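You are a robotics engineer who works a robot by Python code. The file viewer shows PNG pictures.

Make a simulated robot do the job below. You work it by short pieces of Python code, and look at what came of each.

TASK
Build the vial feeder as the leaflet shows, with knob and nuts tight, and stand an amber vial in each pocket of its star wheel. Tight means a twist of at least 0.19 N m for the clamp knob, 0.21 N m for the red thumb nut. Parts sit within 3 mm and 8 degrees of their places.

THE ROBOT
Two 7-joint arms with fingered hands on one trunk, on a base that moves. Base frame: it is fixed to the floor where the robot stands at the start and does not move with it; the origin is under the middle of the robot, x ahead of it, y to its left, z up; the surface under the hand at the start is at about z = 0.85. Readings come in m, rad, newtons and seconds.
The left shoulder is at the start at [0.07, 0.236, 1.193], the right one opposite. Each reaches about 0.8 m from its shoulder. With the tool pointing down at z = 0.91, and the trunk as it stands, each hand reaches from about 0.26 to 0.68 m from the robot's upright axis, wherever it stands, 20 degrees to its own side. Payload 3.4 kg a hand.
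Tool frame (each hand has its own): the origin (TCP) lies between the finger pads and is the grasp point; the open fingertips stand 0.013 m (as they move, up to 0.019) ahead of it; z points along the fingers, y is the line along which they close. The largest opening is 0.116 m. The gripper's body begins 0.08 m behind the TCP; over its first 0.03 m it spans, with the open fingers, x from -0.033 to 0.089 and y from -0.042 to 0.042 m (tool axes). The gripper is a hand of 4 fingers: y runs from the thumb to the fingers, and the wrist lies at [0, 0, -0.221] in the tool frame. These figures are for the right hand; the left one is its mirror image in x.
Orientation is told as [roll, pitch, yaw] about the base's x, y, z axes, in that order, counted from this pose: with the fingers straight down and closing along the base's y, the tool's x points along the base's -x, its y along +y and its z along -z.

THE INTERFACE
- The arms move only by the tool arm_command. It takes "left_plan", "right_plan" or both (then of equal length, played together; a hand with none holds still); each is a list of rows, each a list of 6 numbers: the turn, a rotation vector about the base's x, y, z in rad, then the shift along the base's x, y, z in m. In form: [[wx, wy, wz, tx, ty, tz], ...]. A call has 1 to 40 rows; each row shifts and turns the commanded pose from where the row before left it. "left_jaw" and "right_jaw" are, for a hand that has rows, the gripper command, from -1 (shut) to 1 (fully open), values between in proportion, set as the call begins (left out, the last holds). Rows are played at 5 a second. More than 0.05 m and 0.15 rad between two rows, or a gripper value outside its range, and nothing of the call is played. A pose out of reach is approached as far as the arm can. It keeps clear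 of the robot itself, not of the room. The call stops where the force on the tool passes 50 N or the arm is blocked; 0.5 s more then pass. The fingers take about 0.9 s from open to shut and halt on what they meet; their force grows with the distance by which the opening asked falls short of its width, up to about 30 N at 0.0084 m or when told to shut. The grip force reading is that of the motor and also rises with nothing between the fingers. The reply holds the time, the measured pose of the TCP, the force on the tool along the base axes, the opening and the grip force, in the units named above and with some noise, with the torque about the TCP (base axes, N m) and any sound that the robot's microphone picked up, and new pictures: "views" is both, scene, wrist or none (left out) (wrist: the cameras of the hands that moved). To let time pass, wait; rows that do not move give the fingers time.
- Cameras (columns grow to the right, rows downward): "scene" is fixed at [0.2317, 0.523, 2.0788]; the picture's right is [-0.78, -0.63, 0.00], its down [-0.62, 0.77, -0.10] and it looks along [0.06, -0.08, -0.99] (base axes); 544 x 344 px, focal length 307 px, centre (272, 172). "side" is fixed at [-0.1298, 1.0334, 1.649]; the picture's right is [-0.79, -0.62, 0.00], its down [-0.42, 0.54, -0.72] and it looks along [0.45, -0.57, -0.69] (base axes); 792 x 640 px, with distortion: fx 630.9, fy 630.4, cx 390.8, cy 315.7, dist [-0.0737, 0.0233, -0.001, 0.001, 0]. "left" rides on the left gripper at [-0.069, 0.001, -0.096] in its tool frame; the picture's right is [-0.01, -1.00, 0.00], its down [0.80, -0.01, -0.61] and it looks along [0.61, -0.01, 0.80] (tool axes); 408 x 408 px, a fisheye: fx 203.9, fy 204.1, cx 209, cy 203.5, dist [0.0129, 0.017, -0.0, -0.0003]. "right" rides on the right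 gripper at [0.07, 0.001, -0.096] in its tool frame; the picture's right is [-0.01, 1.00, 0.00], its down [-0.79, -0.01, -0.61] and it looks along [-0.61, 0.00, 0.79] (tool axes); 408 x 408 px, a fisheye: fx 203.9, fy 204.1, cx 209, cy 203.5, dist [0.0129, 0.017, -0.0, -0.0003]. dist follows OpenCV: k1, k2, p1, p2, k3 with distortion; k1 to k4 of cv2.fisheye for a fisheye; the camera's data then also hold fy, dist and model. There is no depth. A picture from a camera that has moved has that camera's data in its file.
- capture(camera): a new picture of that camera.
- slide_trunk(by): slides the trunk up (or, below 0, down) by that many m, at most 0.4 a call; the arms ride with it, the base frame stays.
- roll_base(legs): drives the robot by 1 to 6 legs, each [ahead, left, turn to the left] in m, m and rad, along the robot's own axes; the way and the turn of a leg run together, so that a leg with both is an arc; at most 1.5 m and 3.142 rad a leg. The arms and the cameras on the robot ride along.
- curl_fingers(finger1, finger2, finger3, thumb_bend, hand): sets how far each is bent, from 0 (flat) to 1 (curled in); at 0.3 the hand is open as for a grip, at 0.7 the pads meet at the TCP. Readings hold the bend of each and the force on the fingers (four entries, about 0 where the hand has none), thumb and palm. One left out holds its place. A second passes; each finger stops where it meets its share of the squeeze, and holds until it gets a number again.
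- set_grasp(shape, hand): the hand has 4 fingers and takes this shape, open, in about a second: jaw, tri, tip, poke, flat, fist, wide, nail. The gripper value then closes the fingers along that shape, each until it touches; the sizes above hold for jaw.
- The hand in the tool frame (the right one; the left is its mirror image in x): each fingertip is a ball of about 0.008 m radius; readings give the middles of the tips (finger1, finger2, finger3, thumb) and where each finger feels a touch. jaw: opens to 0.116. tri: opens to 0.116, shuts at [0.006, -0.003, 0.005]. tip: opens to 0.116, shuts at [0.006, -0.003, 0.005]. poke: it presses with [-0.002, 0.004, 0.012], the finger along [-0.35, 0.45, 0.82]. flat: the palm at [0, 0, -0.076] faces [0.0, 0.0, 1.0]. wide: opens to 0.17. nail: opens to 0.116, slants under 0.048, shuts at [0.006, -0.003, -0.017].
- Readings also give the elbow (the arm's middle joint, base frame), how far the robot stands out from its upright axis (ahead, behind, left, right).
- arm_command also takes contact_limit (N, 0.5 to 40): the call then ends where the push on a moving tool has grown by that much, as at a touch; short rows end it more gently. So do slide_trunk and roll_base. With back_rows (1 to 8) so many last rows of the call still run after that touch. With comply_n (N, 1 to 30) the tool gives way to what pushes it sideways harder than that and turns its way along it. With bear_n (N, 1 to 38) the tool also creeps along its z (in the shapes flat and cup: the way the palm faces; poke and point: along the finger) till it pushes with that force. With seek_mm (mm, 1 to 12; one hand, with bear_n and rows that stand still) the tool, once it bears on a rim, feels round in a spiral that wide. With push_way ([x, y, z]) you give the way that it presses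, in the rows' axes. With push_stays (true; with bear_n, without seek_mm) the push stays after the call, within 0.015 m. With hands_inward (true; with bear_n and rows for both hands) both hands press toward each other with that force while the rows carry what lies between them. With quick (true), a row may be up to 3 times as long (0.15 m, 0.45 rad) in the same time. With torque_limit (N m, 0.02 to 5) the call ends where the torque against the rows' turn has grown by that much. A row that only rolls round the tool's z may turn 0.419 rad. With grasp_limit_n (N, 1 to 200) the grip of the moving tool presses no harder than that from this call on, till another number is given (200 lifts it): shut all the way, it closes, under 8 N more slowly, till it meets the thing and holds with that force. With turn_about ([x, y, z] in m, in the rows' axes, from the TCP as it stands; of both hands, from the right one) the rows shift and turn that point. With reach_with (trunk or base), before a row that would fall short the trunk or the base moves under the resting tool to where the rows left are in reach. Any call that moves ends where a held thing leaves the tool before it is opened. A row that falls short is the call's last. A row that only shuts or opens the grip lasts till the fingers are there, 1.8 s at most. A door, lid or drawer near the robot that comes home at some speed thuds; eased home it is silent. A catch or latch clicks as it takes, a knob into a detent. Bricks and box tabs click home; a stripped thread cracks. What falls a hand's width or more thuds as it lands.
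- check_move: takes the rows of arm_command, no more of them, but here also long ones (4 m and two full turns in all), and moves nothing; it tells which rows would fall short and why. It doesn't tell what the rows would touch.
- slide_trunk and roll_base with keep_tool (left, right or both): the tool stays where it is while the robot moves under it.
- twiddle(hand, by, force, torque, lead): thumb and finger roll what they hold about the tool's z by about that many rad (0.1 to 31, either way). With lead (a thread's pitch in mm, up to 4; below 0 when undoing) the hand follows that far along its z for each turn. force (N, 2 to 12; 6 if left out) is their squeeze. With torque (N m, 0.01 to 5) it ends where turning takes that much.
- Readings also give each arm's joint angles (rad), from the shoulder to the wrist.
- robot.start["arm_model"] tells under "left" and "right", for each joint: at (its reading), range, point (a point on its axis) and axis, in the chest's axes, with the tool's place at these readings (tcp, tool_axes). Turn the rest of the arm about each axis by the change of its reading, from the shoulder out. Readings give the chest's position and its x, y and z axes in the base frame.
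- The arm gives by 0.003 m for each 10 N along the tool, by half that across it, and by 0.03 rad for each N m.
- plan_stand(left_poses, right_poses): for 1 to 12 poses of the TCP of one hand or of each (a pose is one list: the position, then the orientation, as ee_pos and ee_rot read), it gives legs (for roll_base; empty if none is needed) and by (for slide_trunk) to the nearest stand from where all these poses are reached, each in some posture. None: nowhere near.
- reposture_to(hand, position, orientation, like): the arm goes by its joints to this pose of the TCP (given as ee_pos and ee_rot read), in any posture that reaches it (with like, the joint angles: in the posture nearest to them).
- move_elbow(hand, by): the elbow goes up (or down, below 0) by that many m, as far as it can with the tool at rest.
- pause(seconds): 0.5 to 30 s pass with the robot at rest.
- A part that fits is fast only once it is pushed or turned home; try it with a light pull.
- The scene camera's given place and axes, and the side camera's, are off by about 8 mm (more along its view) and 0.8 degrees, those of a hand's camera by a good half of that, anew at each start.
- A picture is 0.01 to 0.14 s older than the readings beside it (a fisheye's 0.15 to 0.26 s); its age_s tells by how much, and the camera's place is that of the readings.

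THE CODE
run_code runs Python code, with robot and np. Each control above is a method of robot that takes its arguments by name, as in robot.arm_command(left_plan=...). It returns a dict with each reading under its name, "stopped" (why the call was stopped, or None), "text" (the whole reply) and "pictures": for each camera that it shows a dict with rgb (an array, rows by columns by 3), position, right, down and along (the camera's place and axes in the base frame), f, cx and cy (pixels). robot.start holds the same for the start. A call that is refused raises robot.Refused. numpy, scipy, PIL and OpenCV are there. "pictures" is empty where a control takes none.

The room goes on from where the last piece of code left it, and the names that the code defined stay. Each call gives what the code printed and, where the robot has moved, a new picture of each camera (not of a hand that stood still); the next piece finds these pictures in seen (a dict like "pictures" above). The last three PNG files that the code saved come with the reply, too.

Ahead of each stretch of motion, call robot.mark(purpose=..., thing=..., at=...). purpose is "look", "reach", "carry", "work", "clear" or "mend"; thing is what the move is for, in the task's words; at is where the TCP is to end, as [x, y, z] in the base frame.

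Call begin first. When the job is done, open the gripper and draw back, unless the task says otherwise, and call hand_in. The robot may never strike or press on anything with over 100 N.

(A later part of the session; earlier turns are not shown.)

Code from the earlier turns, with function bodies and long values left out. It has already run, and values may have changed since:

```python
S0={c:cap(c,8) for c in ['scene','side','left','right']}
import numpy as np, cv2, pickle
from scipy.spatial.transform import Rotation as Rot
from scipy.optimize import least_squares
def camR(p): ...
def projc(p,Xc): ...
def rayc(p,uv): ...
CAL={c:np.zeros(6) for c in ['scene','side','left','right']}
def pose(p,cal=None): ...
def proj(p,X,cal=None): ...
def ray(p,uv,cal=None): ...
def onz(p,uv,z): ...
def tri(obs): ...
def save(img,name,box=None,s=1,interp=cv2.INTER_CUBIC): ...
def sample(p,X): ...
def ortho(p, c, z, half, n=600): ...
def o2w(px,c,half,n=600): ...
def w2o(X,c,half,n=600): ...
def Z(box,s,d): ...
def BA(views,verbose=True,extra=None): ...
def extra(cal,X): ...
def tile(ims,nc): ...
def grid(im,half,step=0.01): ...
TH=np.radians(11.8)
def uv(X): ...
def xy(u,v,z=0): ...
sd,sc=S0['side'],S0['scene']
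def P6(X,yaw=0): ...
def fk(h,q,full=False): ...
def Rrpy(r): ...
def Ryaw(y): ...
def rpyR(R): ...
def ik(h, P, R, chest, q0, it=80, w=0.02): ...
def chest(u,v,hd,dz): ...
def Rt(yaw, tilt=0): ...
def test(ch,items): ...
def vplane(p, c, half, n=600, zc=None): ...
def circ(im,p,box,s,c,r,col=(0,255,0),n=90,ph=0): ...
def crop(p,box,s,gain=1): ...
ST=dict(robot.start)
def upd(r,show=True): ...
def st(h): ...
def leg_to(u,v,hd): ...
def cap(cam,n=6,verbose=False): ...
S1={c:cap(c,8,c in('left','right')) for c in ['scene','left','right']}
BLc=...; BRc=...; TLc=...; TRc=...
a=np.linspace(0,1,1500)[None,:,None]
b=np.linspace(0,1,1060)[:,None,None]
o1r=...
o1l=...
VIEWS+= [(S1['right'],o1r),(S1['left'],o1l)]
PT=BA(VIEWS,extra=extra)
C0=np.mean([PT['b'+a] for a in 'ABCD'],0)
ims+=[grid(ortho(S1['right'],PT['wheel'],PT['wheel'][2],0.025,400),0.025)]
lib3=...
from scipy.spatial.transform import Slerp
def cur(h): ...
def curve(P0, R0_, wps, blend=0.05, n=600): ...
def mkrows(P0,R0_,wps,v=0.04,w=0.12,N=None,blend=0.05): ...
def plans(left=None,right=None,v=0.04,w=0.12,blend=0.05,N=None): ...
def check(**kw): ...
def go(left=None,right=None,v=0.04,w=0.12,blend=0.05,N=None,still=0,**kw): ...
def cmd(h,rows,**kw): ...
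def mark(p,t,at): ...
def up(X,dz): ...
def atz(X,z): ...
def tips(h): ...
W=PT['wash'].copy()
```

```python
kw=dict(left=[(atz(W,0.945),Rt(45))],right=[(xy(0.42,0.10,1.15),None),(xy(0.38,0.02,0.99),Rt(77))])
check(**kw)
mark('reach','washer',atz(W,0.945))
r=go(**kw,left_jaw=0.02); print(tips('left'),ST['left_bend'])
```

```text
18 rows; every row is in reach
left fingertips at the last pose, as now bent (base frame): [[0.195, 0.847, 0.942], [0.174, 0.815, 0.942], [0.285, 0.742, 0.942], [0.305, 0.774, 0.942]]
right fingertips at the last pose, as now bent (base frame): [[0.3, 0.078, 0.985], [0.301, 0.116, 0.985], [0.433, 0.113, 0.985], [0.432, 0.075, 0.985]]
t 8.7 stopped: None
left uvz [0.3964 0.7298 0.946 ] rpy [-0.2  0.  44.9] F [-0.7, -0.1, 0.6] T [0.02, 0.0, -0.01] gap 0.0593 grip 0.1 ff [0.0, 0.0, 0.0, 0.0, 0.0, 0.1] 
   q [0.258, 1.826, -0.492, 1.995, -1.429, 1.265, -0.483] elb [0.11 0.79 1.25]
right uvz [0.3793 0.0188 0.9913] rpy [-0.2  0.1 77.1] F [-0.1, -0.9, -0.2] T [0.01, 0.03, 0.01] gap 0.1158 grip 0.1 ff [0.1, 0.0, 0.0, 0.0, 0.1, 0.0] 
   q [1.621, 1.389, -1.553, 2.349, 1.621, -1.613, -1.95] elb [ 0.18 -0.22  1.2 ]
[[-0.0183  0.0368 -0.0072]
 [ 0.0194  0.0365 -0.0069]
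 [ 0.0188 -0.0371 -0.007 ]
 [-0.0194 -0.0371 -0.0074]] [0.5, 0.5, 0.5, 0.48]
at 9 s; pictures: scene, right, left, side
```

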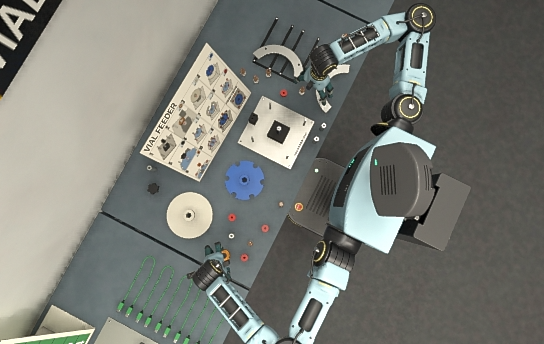

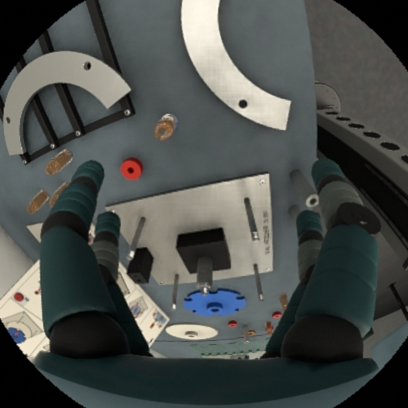

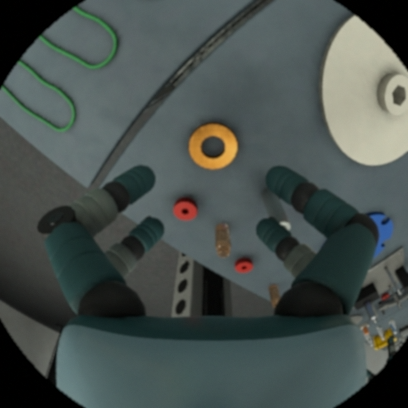

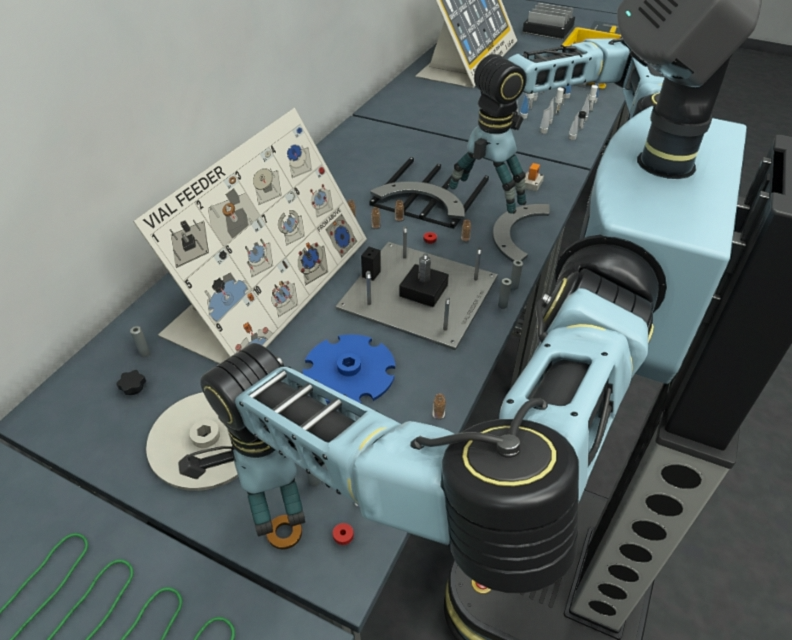

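```python
S2={c:cap(c,6) for c in ['left','right']}
lib4=r'''
from scipy.ndimage import map_coordinates, gaussian_filter1d
def samp(p,X):
    sh=X.shape[:-1]; q=proj(p,X.reshape(-1,3))-0.5; im=np.asarray(p['rgb'],np.float32)
    return np.stack([map_coordinates(im[...,c],[q[:,1],q[:,0]],order=3,mode='nearest') for c in range(3)],-1).reshape(sh+(3,))
def fitcirc(p,c,r,rng=0.003,arc=None,chan=None,sign=0,fixr=False,it=3,n=72,R=np.eye(3)):
    # circle on the plane through c (axes R); edge = strongest colour step
    c=np.array(c,float); a=np.arange(n)*2*np.pi/n if arc is None else np.radians(np.concatenate([np.linspace(a0,a1,max(4,int(n*(a1-a0)/360))) for a0,a1 in arc]))
    d2=np.stack([np.cos(a),np.sin(a)],1); d=d2@R[:,:2].T
    for k in range(it):
        s=np.linspace(-rng,rng,61); I=samp(p,c+d[:,None,:]*(r+s)[None,:,None])
        G=gaussian_filter1d(I,2,axis=1,order=1,mode='nearest')
        if chan is None: g=np.linalg.norm(G,axis=2)
        else:
            g=G@np.array(chan,float); g=np.abs(g) if sign==0 else g*sign
        j=g.argmax(1); w=np.clip(g-0.6*g.max(1)[:,None],0,None)*(np.abs(np.arange(61)[None,:]-j[:,None])<15); e=r+(w@s)/(w.sum(1)+1e-9)
        E=d2*e[:,None]
        f=lambda x:np.linalg.norm(E-x[:2],axis=1)-(r if fixr else x[2])
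        o=least_squares(f,[0,0,r],loss='soft_l1',f_scale=0.0002,x_scale=0.001); c=c+R[:,:2]@o.x[:2]
        if not fixr: r=o.x[2]
    return c,r,float(np.median(np.abs(o.fun)))
def marks(p,box,s,pts,gain=1):
    im=crop(p,box,s,gain)
    for k,X in pts.items():
        q=(proj(p,X)[0]-np.array(box[:2]))*s
        if 0<=q[0]<im.shape[1] and 0<=q[1]<im.shape[0]:
            cv2.drawMarker(im,(int(q[0]),int(q[1])),(0,255,0),cv2.MARKER_CROSS,9,1); cv2.putText(im,str(k),(int(q[0])+6,int(q[1])-6),0,0.4,(0,255,255),1)
    return im
def tipsw(h):
    P,R=cur(h); return tips(h)@R.T+P
'''
open('lib4.py','w').write(lib4); exec(lib4)
L=S2['left']; Rr=S2['right']
for k,r_ in [('wash',0.024),('wash',0.012),('n4',0.014),('n3',0.014)]:
    c,rr,e=fitcirc(L,PT[k],r_); print(k,c-PT[k],rr,e)
save(marks(L,(0,0,408,330),3.5,{**PT,**{'f%d'%i:t for i,t in enumerate(tipsw('left'))}},1.2),'a.png')
save(marks(Rr,(0,20,408,350),3.5,{**PT,**{'f%d'%i:t for i,t in enumerate(tipsw('right'))}},1.2),'b.png')
```

```text
wash [-0.     -0.0012  0.    ] 0.023769829066924302 7.386074402140202e-05
wash [-0.0001 -0.001   0.    ] 0.01162752979319926 6.944900552830098e-05
n4 [-0.0006 -0.0015  0.    ] 0.013774485636971005 0.00015310265781984418
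n3 [-0.0007 -0.002   0.    ] 0.013887205566873648 0.00038515293939294596
at 9 s; pictures: a.png, b.png
```

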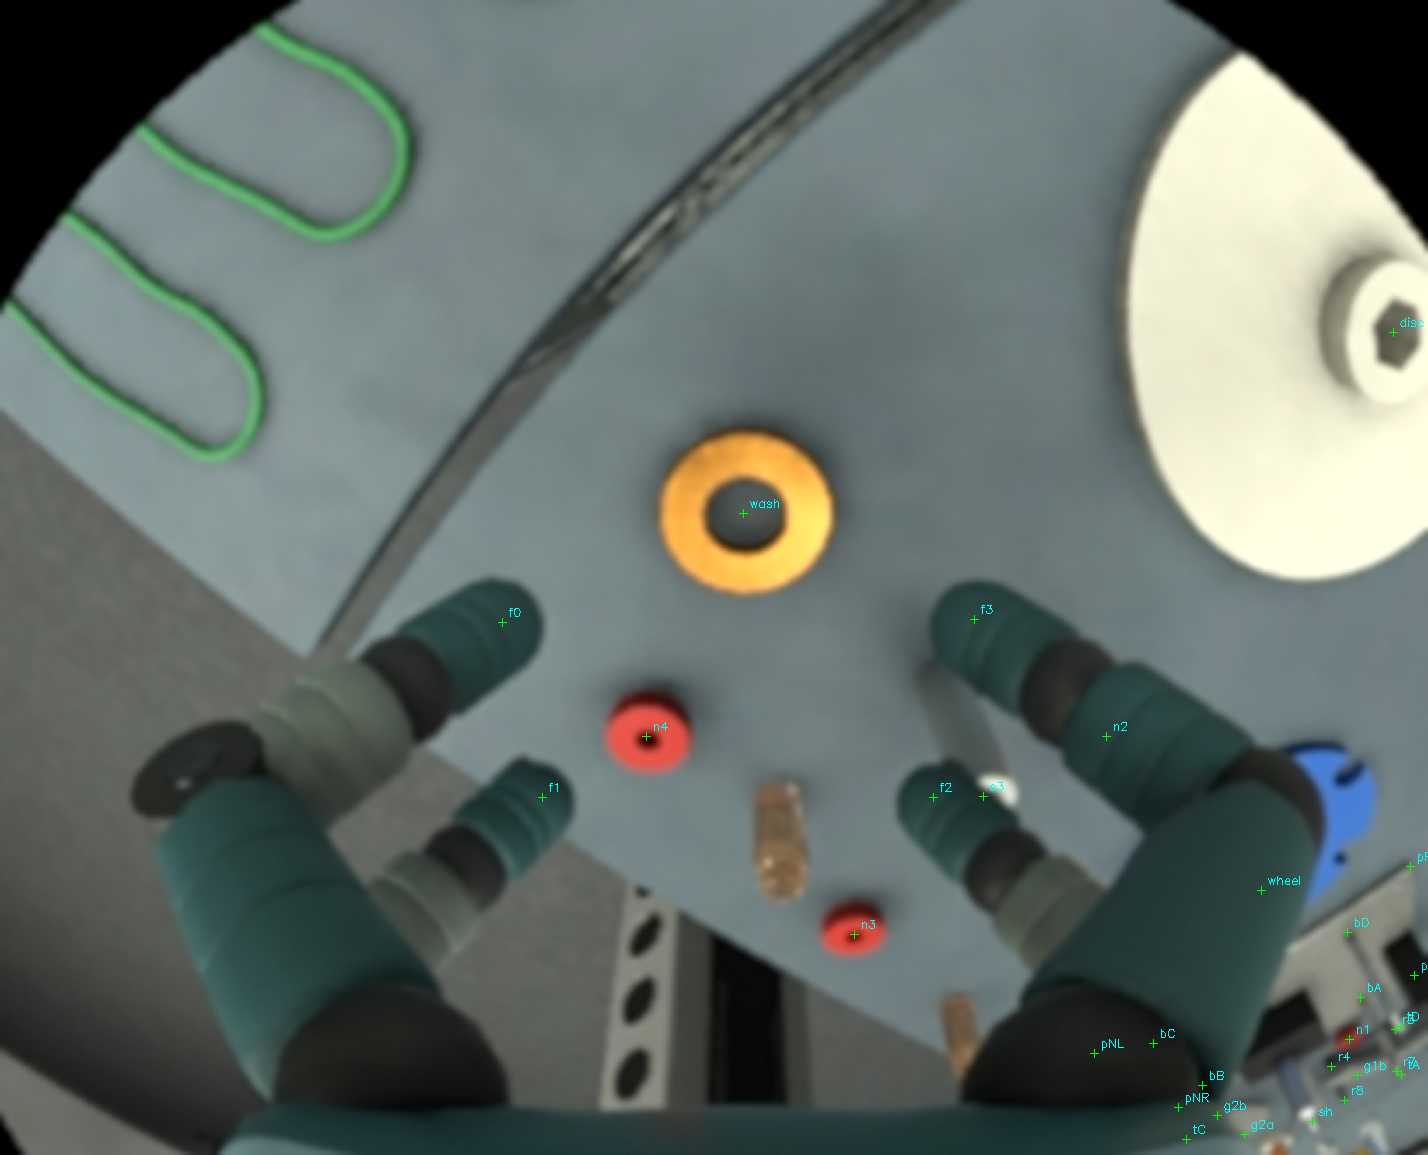

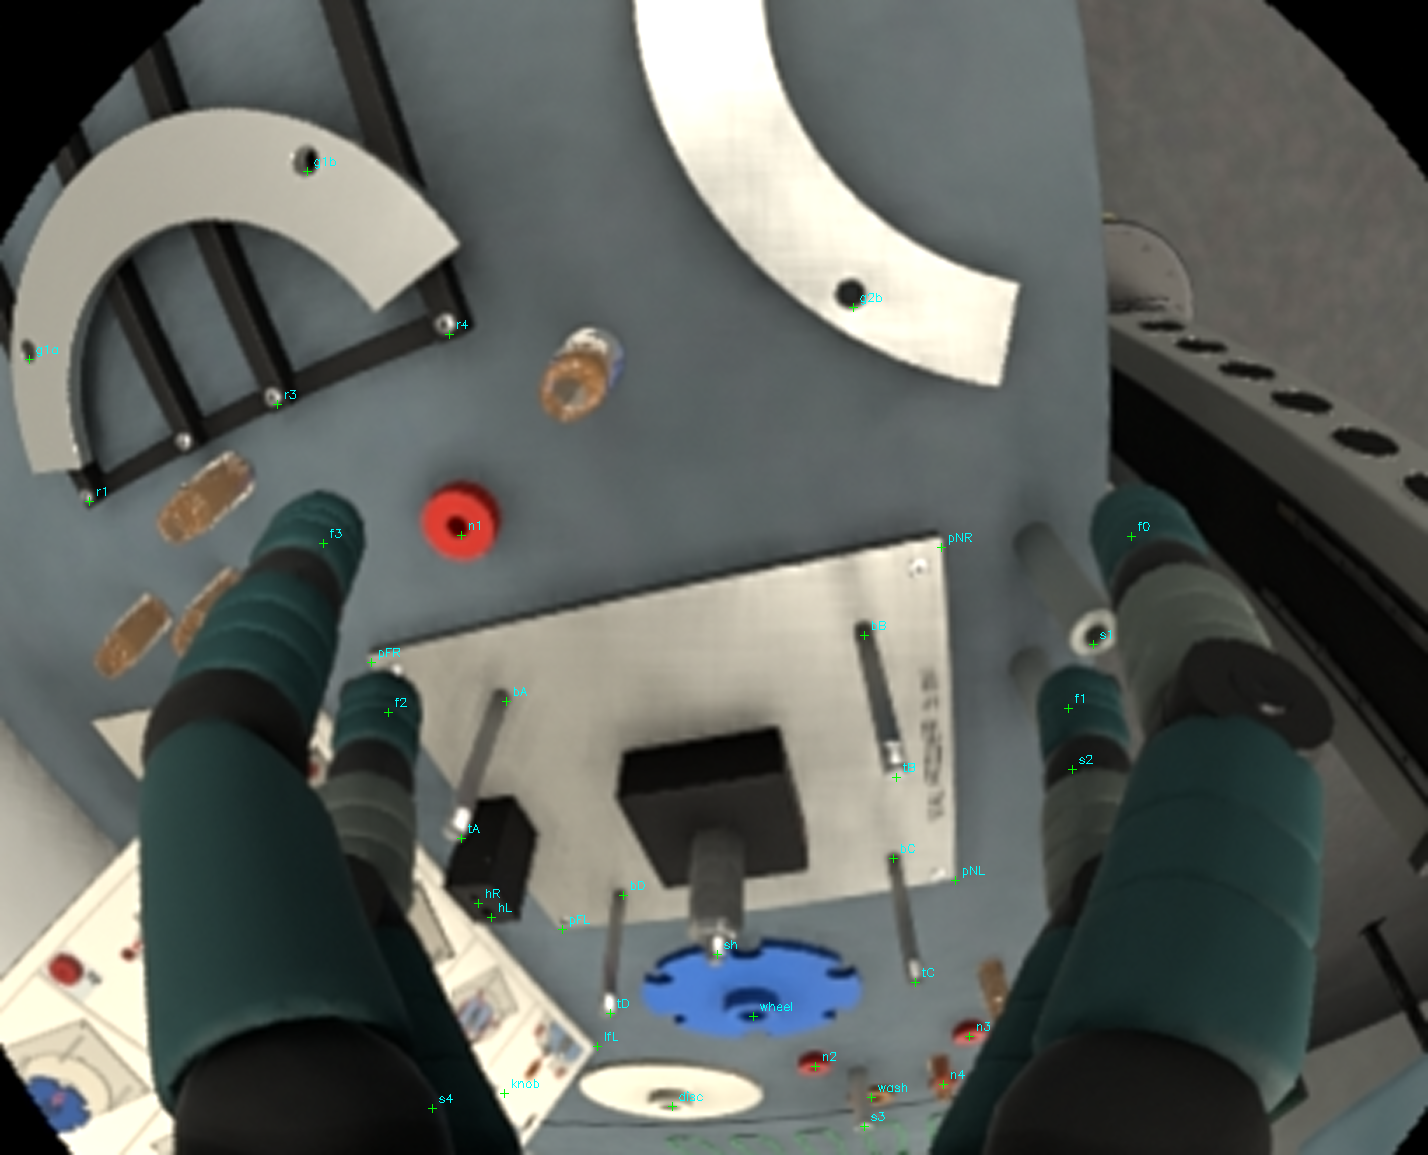

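```python
from scipy.sparse import lil_matrix
def BA(views,verbose=True,extra=None,show=None):
    names=sorted({k for p,o in views for k in o}); names=[k for k in names if sum(k in o for p,o in views)>=2]
    X0=np.array([PT[k] if k in PT else tri([(p,o[k]) for p,o in views if k in o]) for k in names]); cams=['scene','side','left','right']
    hv=[i for i,(p,o) in enumerate(views) if p['cam'] in('left','right')]; nv=len(hv)
    idx=[[names.index(k) for k in o if k in names] for p,o in views]; obs=[np.array([o[k] for k in o if k in names]) for p,o in views]
    def calv(x,i):
        c=x[6*cams.index(views[i][0]['cam']):][:6]
        return c+x[24+6*hv.index(i):][:6] if i in hv else c
    def f(x):
        X=x[24+6*nv:].reshape(-1,3); r=[]
        for i,(p,o) in enumerate(views):
            if len(idx[i]): r.append(((proj(p,X[idx[i]],calv(x,i))-obs[i])/0.35).ravel())
        for i,c in enumerate(cams):
            sp,sr=(0.006,0.009) if c in('scene','side') else (0.004,0.006)
            r.append(x[6*i:6*i+3]/sp); r.append(x[6*i+3:6*i+6]/sr)
        r.append((x[24:24+6*nv].reshape(-1,6)/np.array([4e-4]*3+[0.0018]*3)).ravel())
        if extra: r.append(extra({c:x[6*i:6*i+6] for i,c in enumerate(cams)},dict(zip(names,X))))
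        return np.concatenate(r)
    s=least_squares(f,np.concatenate([CAL[c] for c in cams]+[np.zeros(6*nv),X0.ravel()]),loss='soft_l1',f_scale=2,x_scale=0.001,max_nfev=25)
    for i,c in enumerate(cams): CAL[c]=s.x[6*i:6*i+6]
    for i in hv: views[i][0]['dcal']=s.x[24+6*hv.index(i):][:6]
    PT.update(zip(names,s.x[24+6*nv:].reshape(-1,3)))
    cov=np.linalg.inv(s.jac.T@s.jac); sg=np.sqrt(np.diag(cov))
    if verbose:
        for i,c in enumerate(cams): print(c,CAL[c],'+-',sg[6*i:6*i+6])
        for i in hv: print(' view',i,views[i][0]['cam'],views[i][0]['dcal'],'rms',np.sqrt(np.mean((proj(views[i][0],np.array([PT[names[j]] for j in idx[i]]),calv(s.x,i))-obs[i])**2)).round(2))
        for k in (show or names): print(k,PT[k],uv(PT[k]),'+-',sg[24+6*nv+3*names.index(k):][:3])
    return PT
def pose(p,cal=None):
    if cal is None: cal=CAL[p['cam']]+p.get('dcal',0)
    R=camR(p); return R@Rot.from_rotvec(cal[3:]).as_matrix(), np.array(p['position'])+R@cal[:3]
c,_,_=fitcirc(L,PT['wash'],0.024)
o2l=Z((0,0),3.5,dict(n4=(648,740),n3=(853,936),disc=(1396,333))); o2l['wash']=tuple(proj(L,c)[0])
o2r=Z((0,20),3.5,dict(g1b=(305,161),g1a=(28,350),r4=(446,323),r3=(273,397),r1=(88,495),n1=(458,525),g2b=(851,294),pNR=(941,536),pNL=(955,879),s1=(1094,634),bB=(864,628),bA=(501,694),bC=(893,856),tB=(894,768),tC=(914,977),tD=(609,1010),tA=(457,832),wheel=(751,1014),n2=(814,1064),n3=(968,1033)))
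VIEWS+=[(L,o2l),(Rr,o2r)]
PT=BA(VIEWS,extra=extra,show=['wash','disc','wheel','bA','bB','bC','bD','tA','sh','n4','g2b'])
```

```text
scene [ 0.0004  0.0045 -0.003  -0.0005  0.0085  0.0025] +- [0.0045 0.004  0.003  0.0032 0.0036 0.0016]
side [ 0.0017 -0.0072  0.0021 -0.002  -0.0008  0.0039] +- [0.0018 0.0026 0.0023 0.0015 0.0015 0.0015]
left [ 0.0006  0.0007 -0.0035  0.0121 -0.012   0.0027] +- [0.0009 0.0019 0.0023 0.0025 0.0018 0.0016]
right [ 0.0003 -0.0019  0.0077  0.0004  0.0007 -0.0023] +- [0.0007 0.0018 0.0023 0.0017 0.0016 0.0016]
 view 2 right [-0.     -0.     -0.      0.0002  0.0002 -0.0023] rms 0.24
 view 3 left [-0.0002  0.0001 -0.0003  0.0009 -0.0004 -0.0003] rms 0.21
 view 4 right [-0.      0.      0.      0.0007 -0.0008  0.0018] rms 0.29
 view 5 left [ 0.0002  0.      0.0002 -0.0007 -0.0002  0.0006] rms 0.21
 view 6 left [-0.     -0.0002  0.0001  0.0005 -0.0002  0.    ] rms 0.17
 view 7 right [ 0.     -0.      0.     -0.0009  0.0006  0.0001] rms 0.22
wash [0.242  0.794  0.8586] [0.3992 0.7277 0.8586] +- [0.0009 0.0009 0.0029]
disc [0.4461 0.7577 0.8731] [0.5916 0.6505 0.8731] +- [0.001  0.0009 0.0029]
wheel [0.3644 0.5154 0.8732] [0.4621 0.43   0.8732] +- [0.0008 0.0007 0.0029]
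bA [0.4687 0.2226 0.8587] [0.5044 0.1221 0.8587] +- [0.0007 0.0007 0.0029]
bB [0.3191 0.1913 0.8587] [0.3515 0.122  0.8587] +- [0.0007 0.0006 0.0029]
bC [0.288  0.3416 0.8588] [0.3518 0.2755 0.8588] +- [0.0007 0.0007 0.0029]
bD [0.4374 0.3722 0.8588] [0.5043 0.2749 0.8588] +- [0.0008 0.0007 0.0029]
tA [0.4685 0.2227 0.9324] [0.5041 0.1222 0.9324] +- [0.0007 0.0007 0.0028]
sh [0.3785 0.2814 0.9439] [0.4281 0.1981 0.9439] +- [0.0008 0.0008 0.0029]
n4 [0.1748 0.749  0.8645] [0.3243 0.6974 0.8645] +- [0.0009 0.0009 0.0028]
g2b [0.3305 0.0659 0.8591] [ 0.337  -0.0031  0.8591] +- [0.0007 0.0007 0.0029]
at 9 s; pictures: none, as the robot has not moved
```

```python
W=PT['wash'].copy()
mark('reach','washer',atz(W,0.856))
r=go(left=[(atz(W,0.866),Rt(45))],v=0.03,left_jaw=-0.19); print(tips('left'))
L=cap('left',4); c,rr,e=fitcirc(L,W,0.024,arc=[(0,360)]); print(c-W,rr,e, fitcirc(L,W,0.012)); Lw=L
print('tips mid',tipsw('left').mean(0)-c)
save(marks(L,(90,100,330,300),5,{'w':W,**{'f%d'%i:t for i,t in enumerate(tipsw('left'))}},1.2),'a.png')
```

```text
t 10.2 stopped: None
left uvz [0.4007 0.7271 0.8691] rpy [ 0.3  0.2 44.9] F [0.7, -0.1, 0.1] T [0.01, -0.01, 0.0] gap 0.0473 grip 0.2 ff [0.0, 0.1, 0.1, 0.0, 0.0, 0.1] 
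   q [0.145, 1.618, -0.506, 1.92, -1.653, 1.222, -0.443] elb [0.13 0.79 1.2 ]
[[-0.0189  0.0286 -0.0142]
 [ 0.0188  0.0277 -0.014 ]
 [ 0.0179 -0.0276 -0.0146]
 [-0.0189 -0.0288 -0.0146]]
[0.0023 0.0025 0.    ] 0.023058835548303114 0.0001480663136377812 (array([0.2442, 0.7963, 0.8586]), np.float64(0.01137320589257532), 4.130307548929485e-05)
tips mid [-0.0006 -0.0026  0.0249]
at 10 s; pictures: scene, left, side, a.png
```

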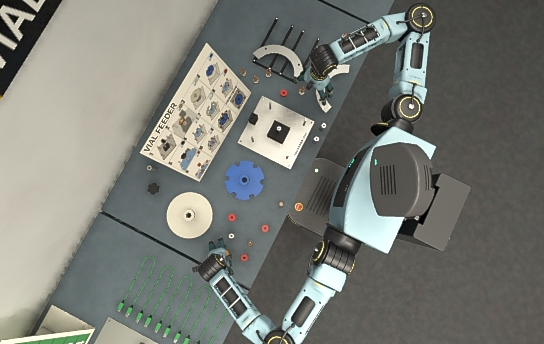

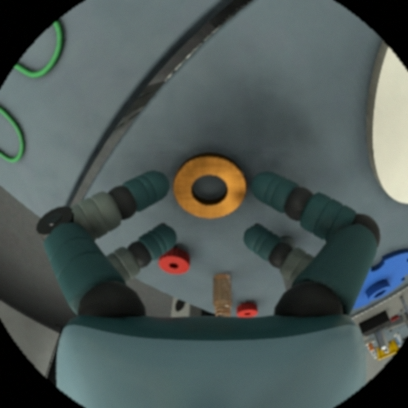

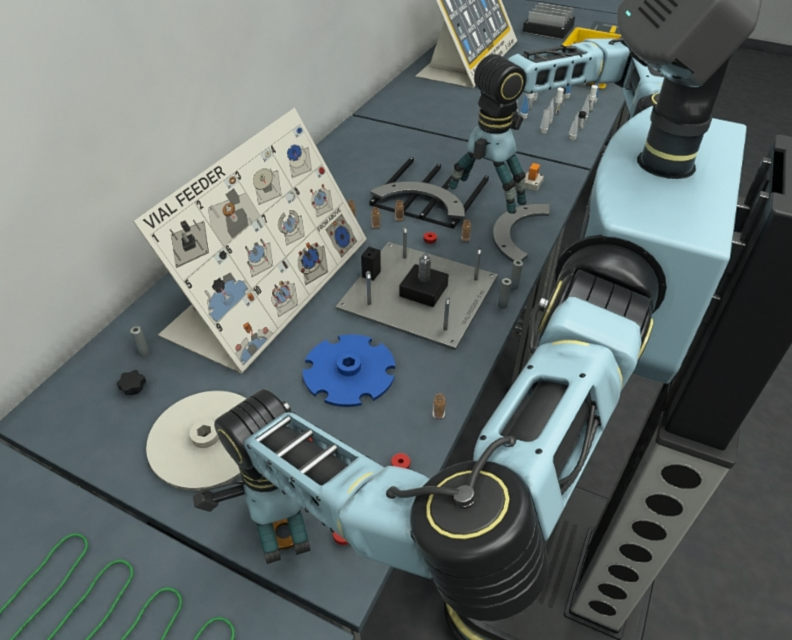

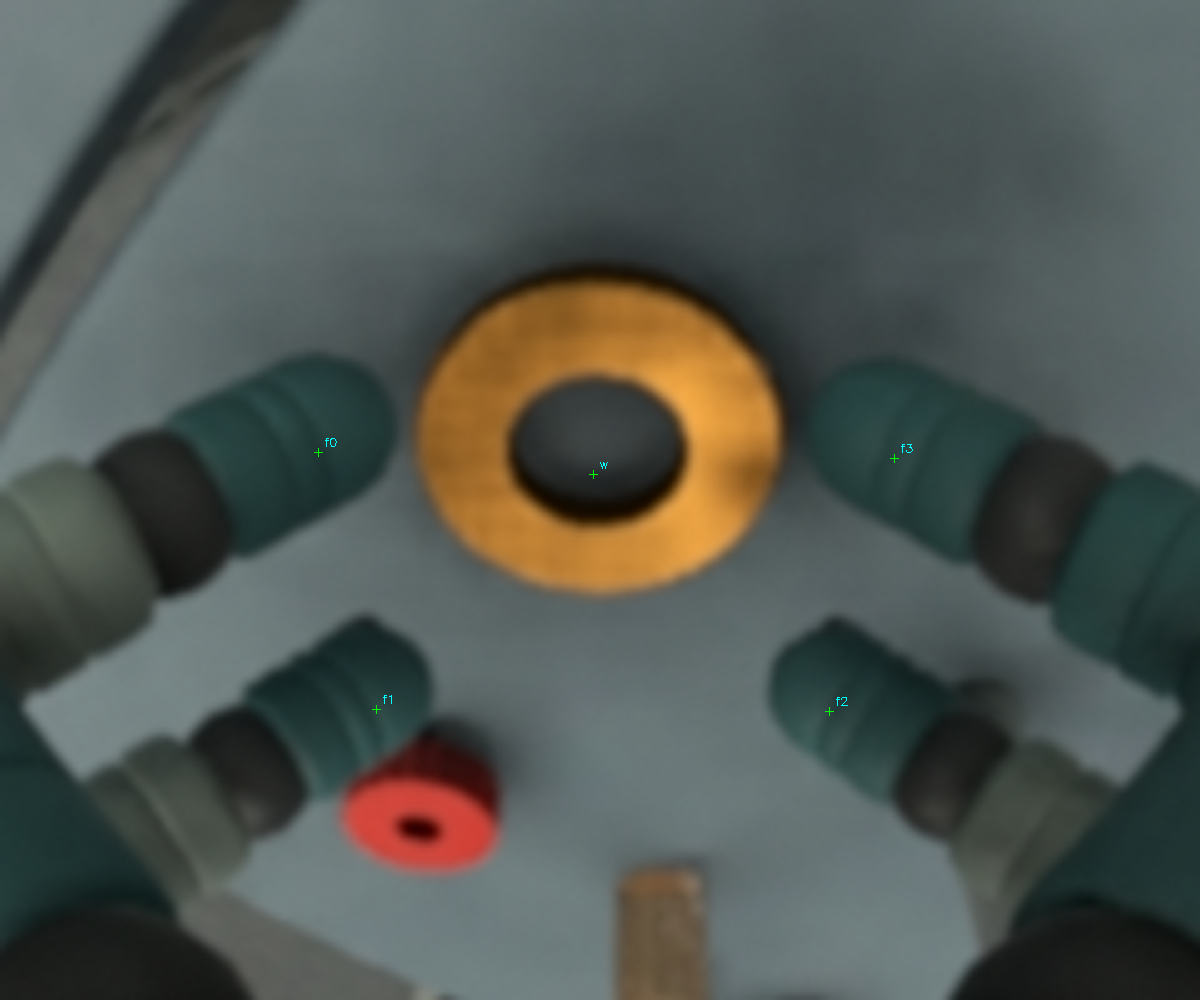

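```python
L=cap('left',4); print(L['position'],Lw['position'],L['age_s']); print(fitcirc(L,W,0.024))
r=upd(robot.pause(seconds=0.5)); st('left')
L=cap('left',4); print(L['position'],L['age_s']); print(fitcirc(L,W,0.024),fitcirc(L,W,0.012))
P,R=cur('left'); print('cam in tool',R.T@(L['position']-P), R.T@(pose(L)[1]-P))
print(tips('left'))
```

```text
[0.2826 0.8538 0.9631] [0.2826 0.8538 0.9631] 0.222
(array([0.2443, 0.7965, 0.8586]), np.float64(0.02306734885436384), 0.00014043876637949253)
t 10.7 stopped: None
left uvz [0.4008 0.7272 0.8692] rpy [ 0.3  0.1 44.9] F [-1.1, 0.2, 0.0] T [-0.03, -0.01, 0.05] gap 0.0473 grip 0.0 ff [0.1, 0.1, 0.0, 0.0, 0.0, 0.0] 
   q [0.145, 1.62, -0.506, 1.92, -1.655, 1.22, -0.442] elb [0.12 0.8  1.2 ]
[0.2827 0.8537 0.9632] 0.23
(array([0.2432, 0.7949, 0.8586]), np.float64(0.02366645568325793), 0.00018079600557820326) (array([0.2429, 0.7947, 0.8586]), np.float64(0.01166825267927102), 3.849287911244451e-05)
cam in tool [-0.0714  0.0007 -0.0941] [-0.073   0.0002 -0.0973]
[[-0.0189  0.0286 -0.0142]
 [ 0.0188  0.0277 -0.014 ]
 [ 0.0179 -0.0276 -0.0146]
 [-0.0189 -0.0288 -0.0146]]
at 11 s; pictures: scene, side
```

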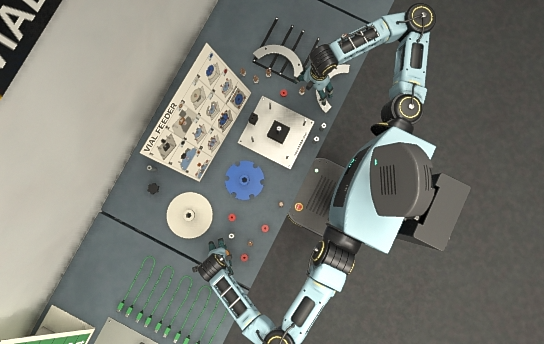

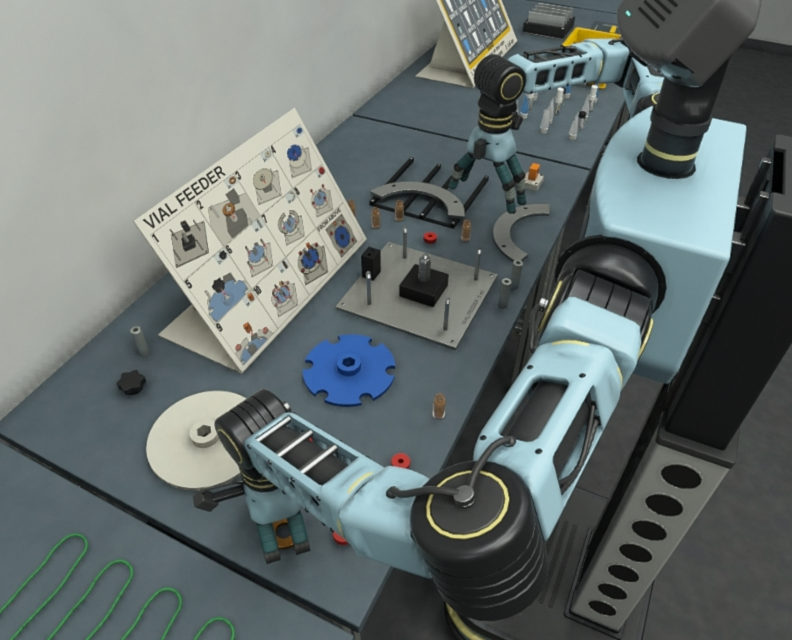

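```python
P,R=cur('left'); print(R.T@camR(L), R.T@(L['position']-P))
s0=robot.start; R_=Rrpy(s0['left_ee_rot']); print(R_.T@camR(S0['left']),R_.T@(S0['left']['position']-s0['left_ee_pos']))
R_=Rrpy([np.radians(-0.2),0,TH+np.radians(44.9)]); print(R_.T@camR(S2['left']),R_.T@(S2['left']['position']-xy(0.3964,0.7298,0.946)))
P,R=cur('right'); Rr=cap('right',2); print(R.T@camR(Rr), R.T@(Rr['position']-P), Rr['position']-S2['right']['position'])
for h in ['left','right']:
    p,rr=fk(h,ST[h+'_joint angles']); C=np.array(ST['chest axes']).T; print(h,'fk',C@p+ST['chest position']-ST[h+'_ee_pos'],rpyR(C@rr)-ST[h+'_ee_rot'])
print(ST['chest position'],ST['chest axes'],ST['robot x, y, heading'])
```

```text
[[-0.0109  0.7941  0.6077]
 [-0.9999 -0.0092 -0.0058]
 [ 0.001  -0.6077  0.7941]] [-0.0714  0.0007 -0.0941]
[[-0.0085  0.7954  0.606 ]
 [-1.     -0.0062 -0.0058]
 [-0.0009 -0.606   0.7954]] [-0.0693  0.0016 -0.0961]
[[-0.0093  0.7947  0.607 ]
 [-1.     -0.0079 -0.005 ]
 [ 0.0008 -0.607   0.7947]] [-0.0708 -0.0004 -0.0973]
[[-0.0116 -0.7947 -0.6069]
 [ 0.9999 -0.0104 -0.0055]
 [-0.0019 -0.6069  0.7948]] [ 0.0704  0.0004 -0.0952] [ 0.0002  0.0001 -0.0003]
left fk [-0.001  -0.0019 -0.0004] [ 0.0006 -0.0037 -0.0005]
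right fk [-0.0019 -0.0033  0.0001] [-0.0006 -0.0022 -0.0019]
[-0.0261, 0.285, 1.1941] [[0.9781, 0.2083, -0.0017], [-0.2083, 0.9781, -0.0004], [0.0015, 0.0007, 1.0]] [-0.0253, 0.2805, 0.213]
at 11 s; pictures: none, as the robot has not moved
```

```python
def orth(M): u,s,vt=np.linalg.svd(M); return u@vt
MOUNT={'left':(orth(np.array([[-0.0095,0.7951,0.6064],[-1,-0.0078,-0.0055],[0.0003,-0.6064,0.7951]])),np.array([-0.0693,0.001,-0.096])),
       'right':(orth(np.array([[-0.0107,-0.7947,-0.6069],[1,-0.0092,-0.0048],[-0.0012,-0.6069,0.7947]])),np.array([0.0697,0.001,-0.0958]))}
MS={'left':[],'right':[]}
def tcp_of(p):
    Rm,tm=MOUNT[p['cam']]; R=camR(p)@Rm.T; return np.array(p['position'])-R@tm,R
def cur(h):
    p=robot.capture(camera=h)['pictures'][h]; p['cam']=h
    P,R=tcp_of(p); Re=Rrpy(ST[h+'_ee_rot']); MS[h].append((ST['clock'],Re.T@(p['position']-ST[h+'_ee_pos']),Re.T@camR(p)))
    return P,R
def st(h):
    P,R=cur(h)
    print(h,'uvz',uv(P),'rpy',np.degrees(rpyR(R)-[0,0,TH]).round(1),'(ee-cam',(uv(ST[h+'_ee_pos'])-uv(P)).round(4),') F',ST[h+'_ft_force'],'T',ST[h+'_ft_torque'],'gap',ST[h+'_finger_gap'],'grip',ST[h+'_grip_force'],'ff',ST[h+'_finger forces'],'\n   q',ST[h+'_joint angles'],'elb',uv(ST[h+'_elbow']).round(2))
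def plans(left=None,right=None,v=0.04,w=0.12,blend=0.05,N=None):
    W={h:x for h,x in (('left',left),('right',right)) if x is not None}; C={h:cur(h) for h in W}
    n=max(len(mkrows(*C[h],W[h],v,w,N,blend)) for h in W)
    return {h+'_plan':mkrows(*C[h],W[h],v,w,n,blend) for h in W}
def wait(t=0.5): return upd(robot.pause(seconds=t),False)
st('left')
save(marks(L,(90,100,330,300),5,{'w':W,**{'f%d'%i:t for i,t in enumerate(tipsw('left'))}},1.2),'a.png')
W=np.array([0.2424,0.7941,0.857])
mark('reach','washer',atz(W,0.849))
r=go(left=[(atz(W,0.856),Rt(45))],v=0.01)
r=cmd('left',[[0]*6]*4,bear_n=3); print(tips('left'), tipsw('left'))
```

```text
left uvz [0.4024 0.7284 0.8674] rpy [ 0.4  0.2 45. ] (ee-cam [-0.0016 -0.0012  0.0018] ) F [-1.1, 0.2, 0.0] T [-0.03, -0.01, 0.05] gap 0.0473 grip 0.0 ff [0.1, 0.1, 0.0, 0.0, 0.0, 0.0] 
   q [0.145, 1.62, -0.506, 1.92, -1.655, 1.22, -0.442] elb [0.12 0.8  1.2 ]
t 11.6 stopped: None
left uvz [0.3978 0.7253 0.8557] rpy [-0.2 -0.2 45. ] (ee-cam [-0.0004 -0.0001 -0.0007] ) F [-0.1, -0.5, 0.3] T [-0.03, 0.01, -0.01] gap 0.0473 grip 0.1 ff [0.0, 0.0, 0.0, 0.0, 0.0, 0.0] 
   q [0.126, 1.627, -0.532, 1.927, -1.665, 1.166, -0.433] elb [0.12 0.8  1.2 ]
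t 12.7 stopped: None
left uvz [0.3973 0.7268 0.8525] rpy [-0.2 -0.  45. ] (ee-cam [ 0.0002 -0.0015 -0.0012] ) F [-0.4, -0.2, 0.2] T [0.01, 0.0, -0.01] gap 0.0473 grip 0.0 ff [0.1, 0.0, 0.0, 0.0, 0.0, 0.0] 
   q [0.122, 1.616, -0.534, 1.92, -1.676, 1.164, -0.435] elb [0.12 0.79 1.2 ]
[[-0.0189  0.0286 -0.0142]
 [ 0.0188  0.0277 -0.014 ]
 [ 0.0179 -0.0276 -0.0146]
 [-0.0189 -0.0288 -0.0146]] [[0.2267 0.8242 0.8666]
 [0.2068 0.7921 0.8663]
 [0.2535 0.7626 0.8671]
 [0.2747 0.7927 0.8672]]
at 13 s; pictures: scene, left, side, a.png
```

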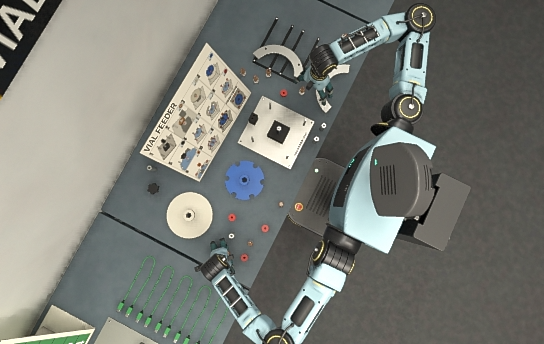

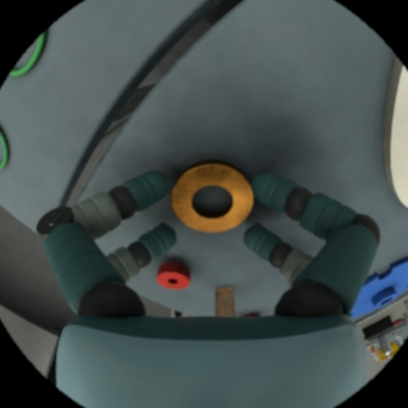

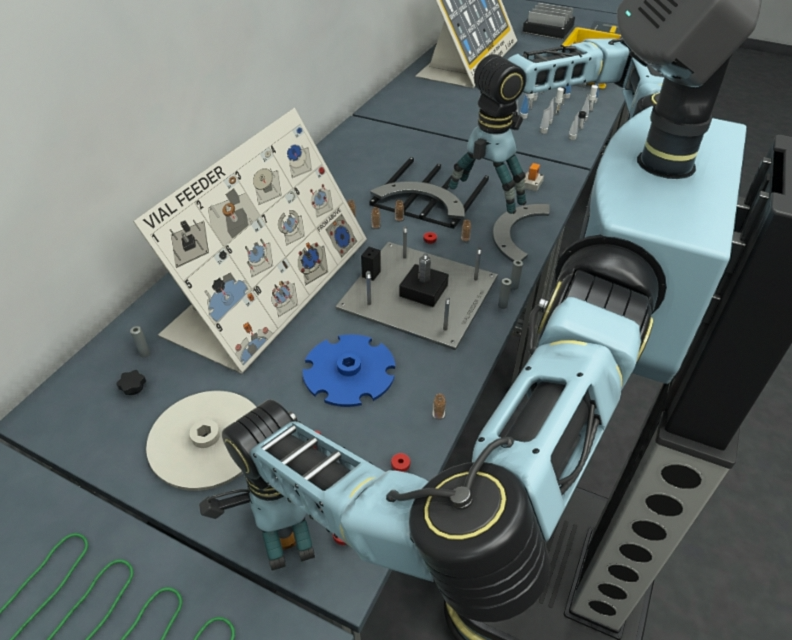

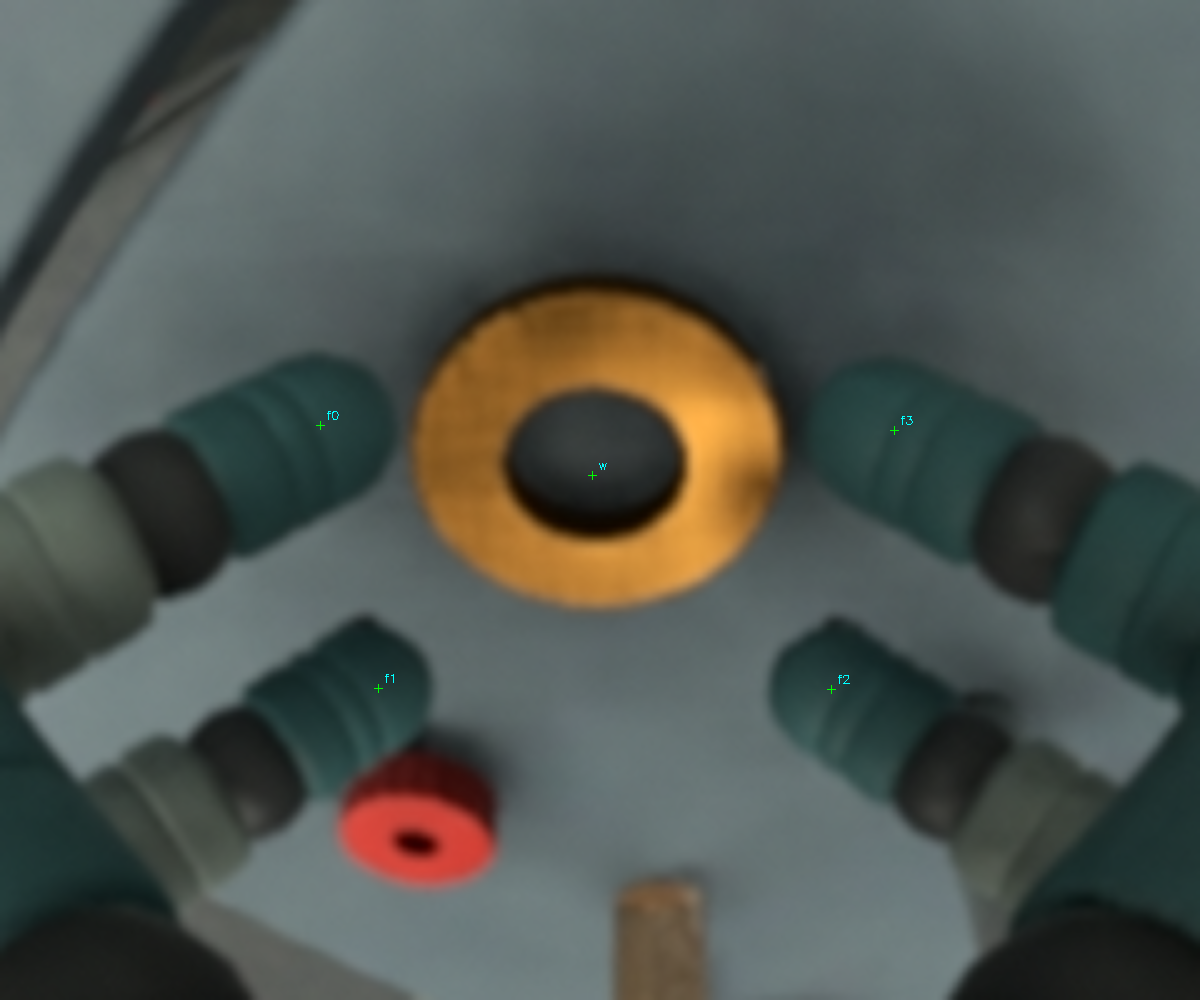

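```python
r=cmd('left',[[0]*6]*7,bear_n=3); print(tips('left'), tipsw('left')); print(r['text'][-400:])
```

```text
t 14.4 stopped: None
left uvz [0.3971 0.7265 0.8456] rpy [-0.2 -0.1 44.9] (ee-cam [ 0.0001 -0.0005  0.0011] ) F [0.5, 0.2, 2.6] T [0.01, 0.03, 0.02] gap 0.0471 grip 0.1 ff [0.9, 1.3, 0.7, 0.0, 0.1, 0.0] 
   q [0.117, 1.597, -0.536, 1.909, -1.693, 1.162, -0.436] elb [0.13 0.79 1.19]
[[-0.0189  0.0286 -0.0142]
 [ 0.0188  0.0277 -0.014 ]
 [ 0.0179 -0.0276 -0.0146]
 [-0.0189 -0.0288 -0.0146]] [[0.2266 0.8238 0.8597]
 [0.2066 0.7919 0.8594]
 [0.2533 0.7622 0.8602]
 [0.2745 0.7923 0.8603]]
.553, 2.349, 1.621, -1.611, -1.95]
right_elbow: [0.2203, -0.1749, 1.1994]
left joints allow a turn about the tool's z of: [2.443, -3.316]
trunk travel left (down, up): [-0.7, 0.24]
robot x, y, heading: [-0.0253, 0.2805, 0.213]
stands out: [0.442, 0.263, 0.569, 0.564]
chest position: [-0.0263, 0.2848, 1.1941]
chest axes: [[0.9781, 0.2083, -0.0014], [-0.2083, 0.9781, -0.0002], [0.0014, 0.0005, 1.0]]
at 14 s; pictures: scene, left, side
```

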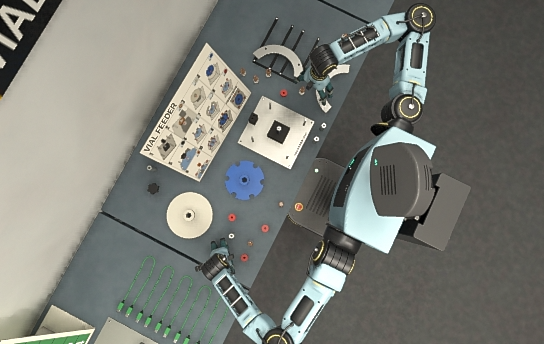

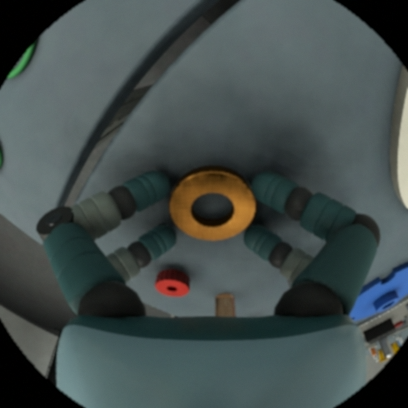

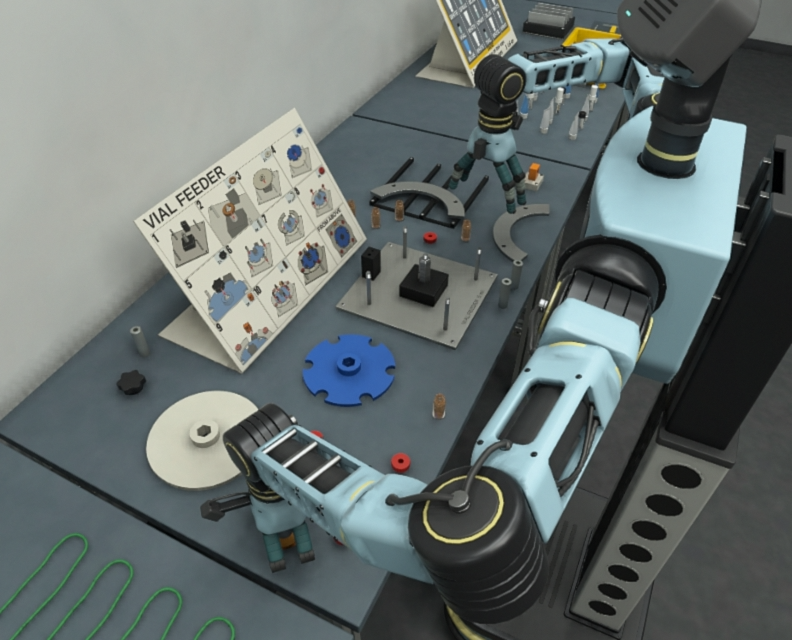

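```python
mark('reach','washer',atz(W,0.846))
r=cmd('left',[[0]*6]*5,jaw=-1,grasp_limit_n=5,bear_n=3); print(tips('left'),ST['left_bend']); print([l for l in r['text'].split('\n') if 'touch' in l])
```

```text
t 16.3 stopped: None
left uvz [0.3981 0.7261 0.8444] rpy [-0.2 -0.1 44.8] (ee-cam [-0.0008 -0.0005 -0.0002] ) F [-0.9, 0.9, 4.7] T [0.04, -0.03, 0.02] gap 0.0272 grip 5.5 ff [5.2, 3.9, 3.9, 0.0, 4.2, 0.0] 
   q [0.115, 1.595, -0.538, 1.909, -1.698, 1.161, -0.435] elb [0.12 0.8  1.19]
[[-0.019   0.0219 -0.0179]
 [ 0.0181  0.0196 -0.0178]
 [ 0.0192 -0.0198 -0.0179]
 [-0.019  -0.0212 -0.0184]] [0.65, 0.66, 0.66, 0.48]
['left_touch: [[-0.0139, 0.019, -0.0113], [0.0139, 0.0175, -0.0113], [0.0131, -0.0181, -0.011], [-0.0132, -0.0189, -0.0114]]']
at 16 s; pictures: scene, left, side
```

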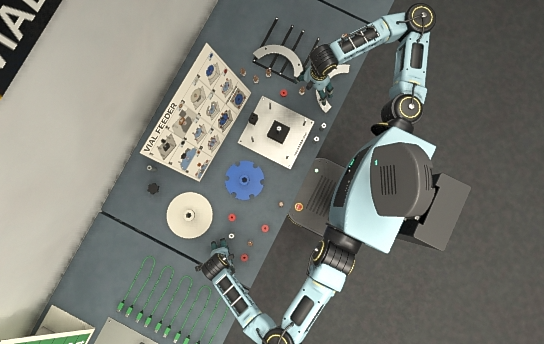

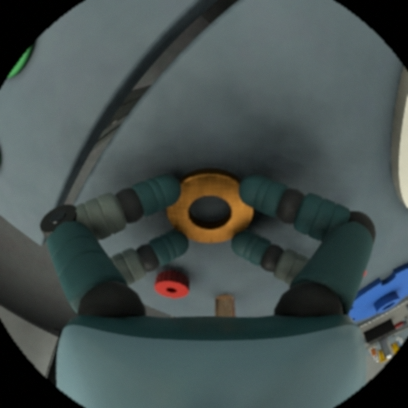

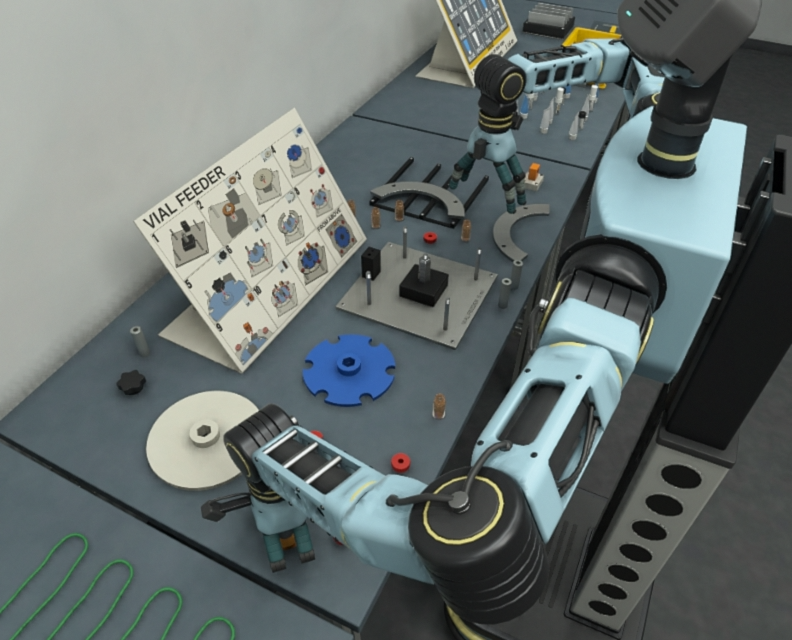

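```python
def touch(h):
    return np.array([t if t is not None and len(t)==3 else [np.nan]*3 for t in ST.get(h+'_touch',[])])
mark('carry','washer',atz(W,0.875))
r=cmd('left',[[0,0,0,0,0,0.004],[0,0,0,0,0,0.008],[0,0,0,0,0,0.008],[0,0,0,0,0,0.008]]); print(tips('left'),r.get('left_touch'))
```

```text
t 17.6 stopped: None
left uvz [0.3992 0.7258 0.8733] rpy [-0.1 -0.2 44.9] (ee-cam [-0.0016  0.0003 -0.0017] ) F [-0.6, -0.2, -0.9] T [0.02, 0.02, -0.02] gap 0.027 grip 5.1 ff [3.9, 3.6, 3.6, 0.0, 3.6, 0.1] 
   q [0.143, 1.67, -0.522, 1.948, -1.621, 1.178, -0.436] elb [0.12 0.79 1.21]
[[-0.019   0.0219 -0.0179]
 [ 0.0181  0.0196 -0.0178]
 [ 0.0192 -0.0198 -0.0179]
 [-0.019  -0.0212 -0.0184]] [[-0.0133, 0.0187, -0.0102], [0.0139, 0.0181, -0.0098], [0.0136, -0.0181, -0.0104], [-0.0139, -0.0182, -0.0105]]
at 18 s; pictures: scene, left, side
```

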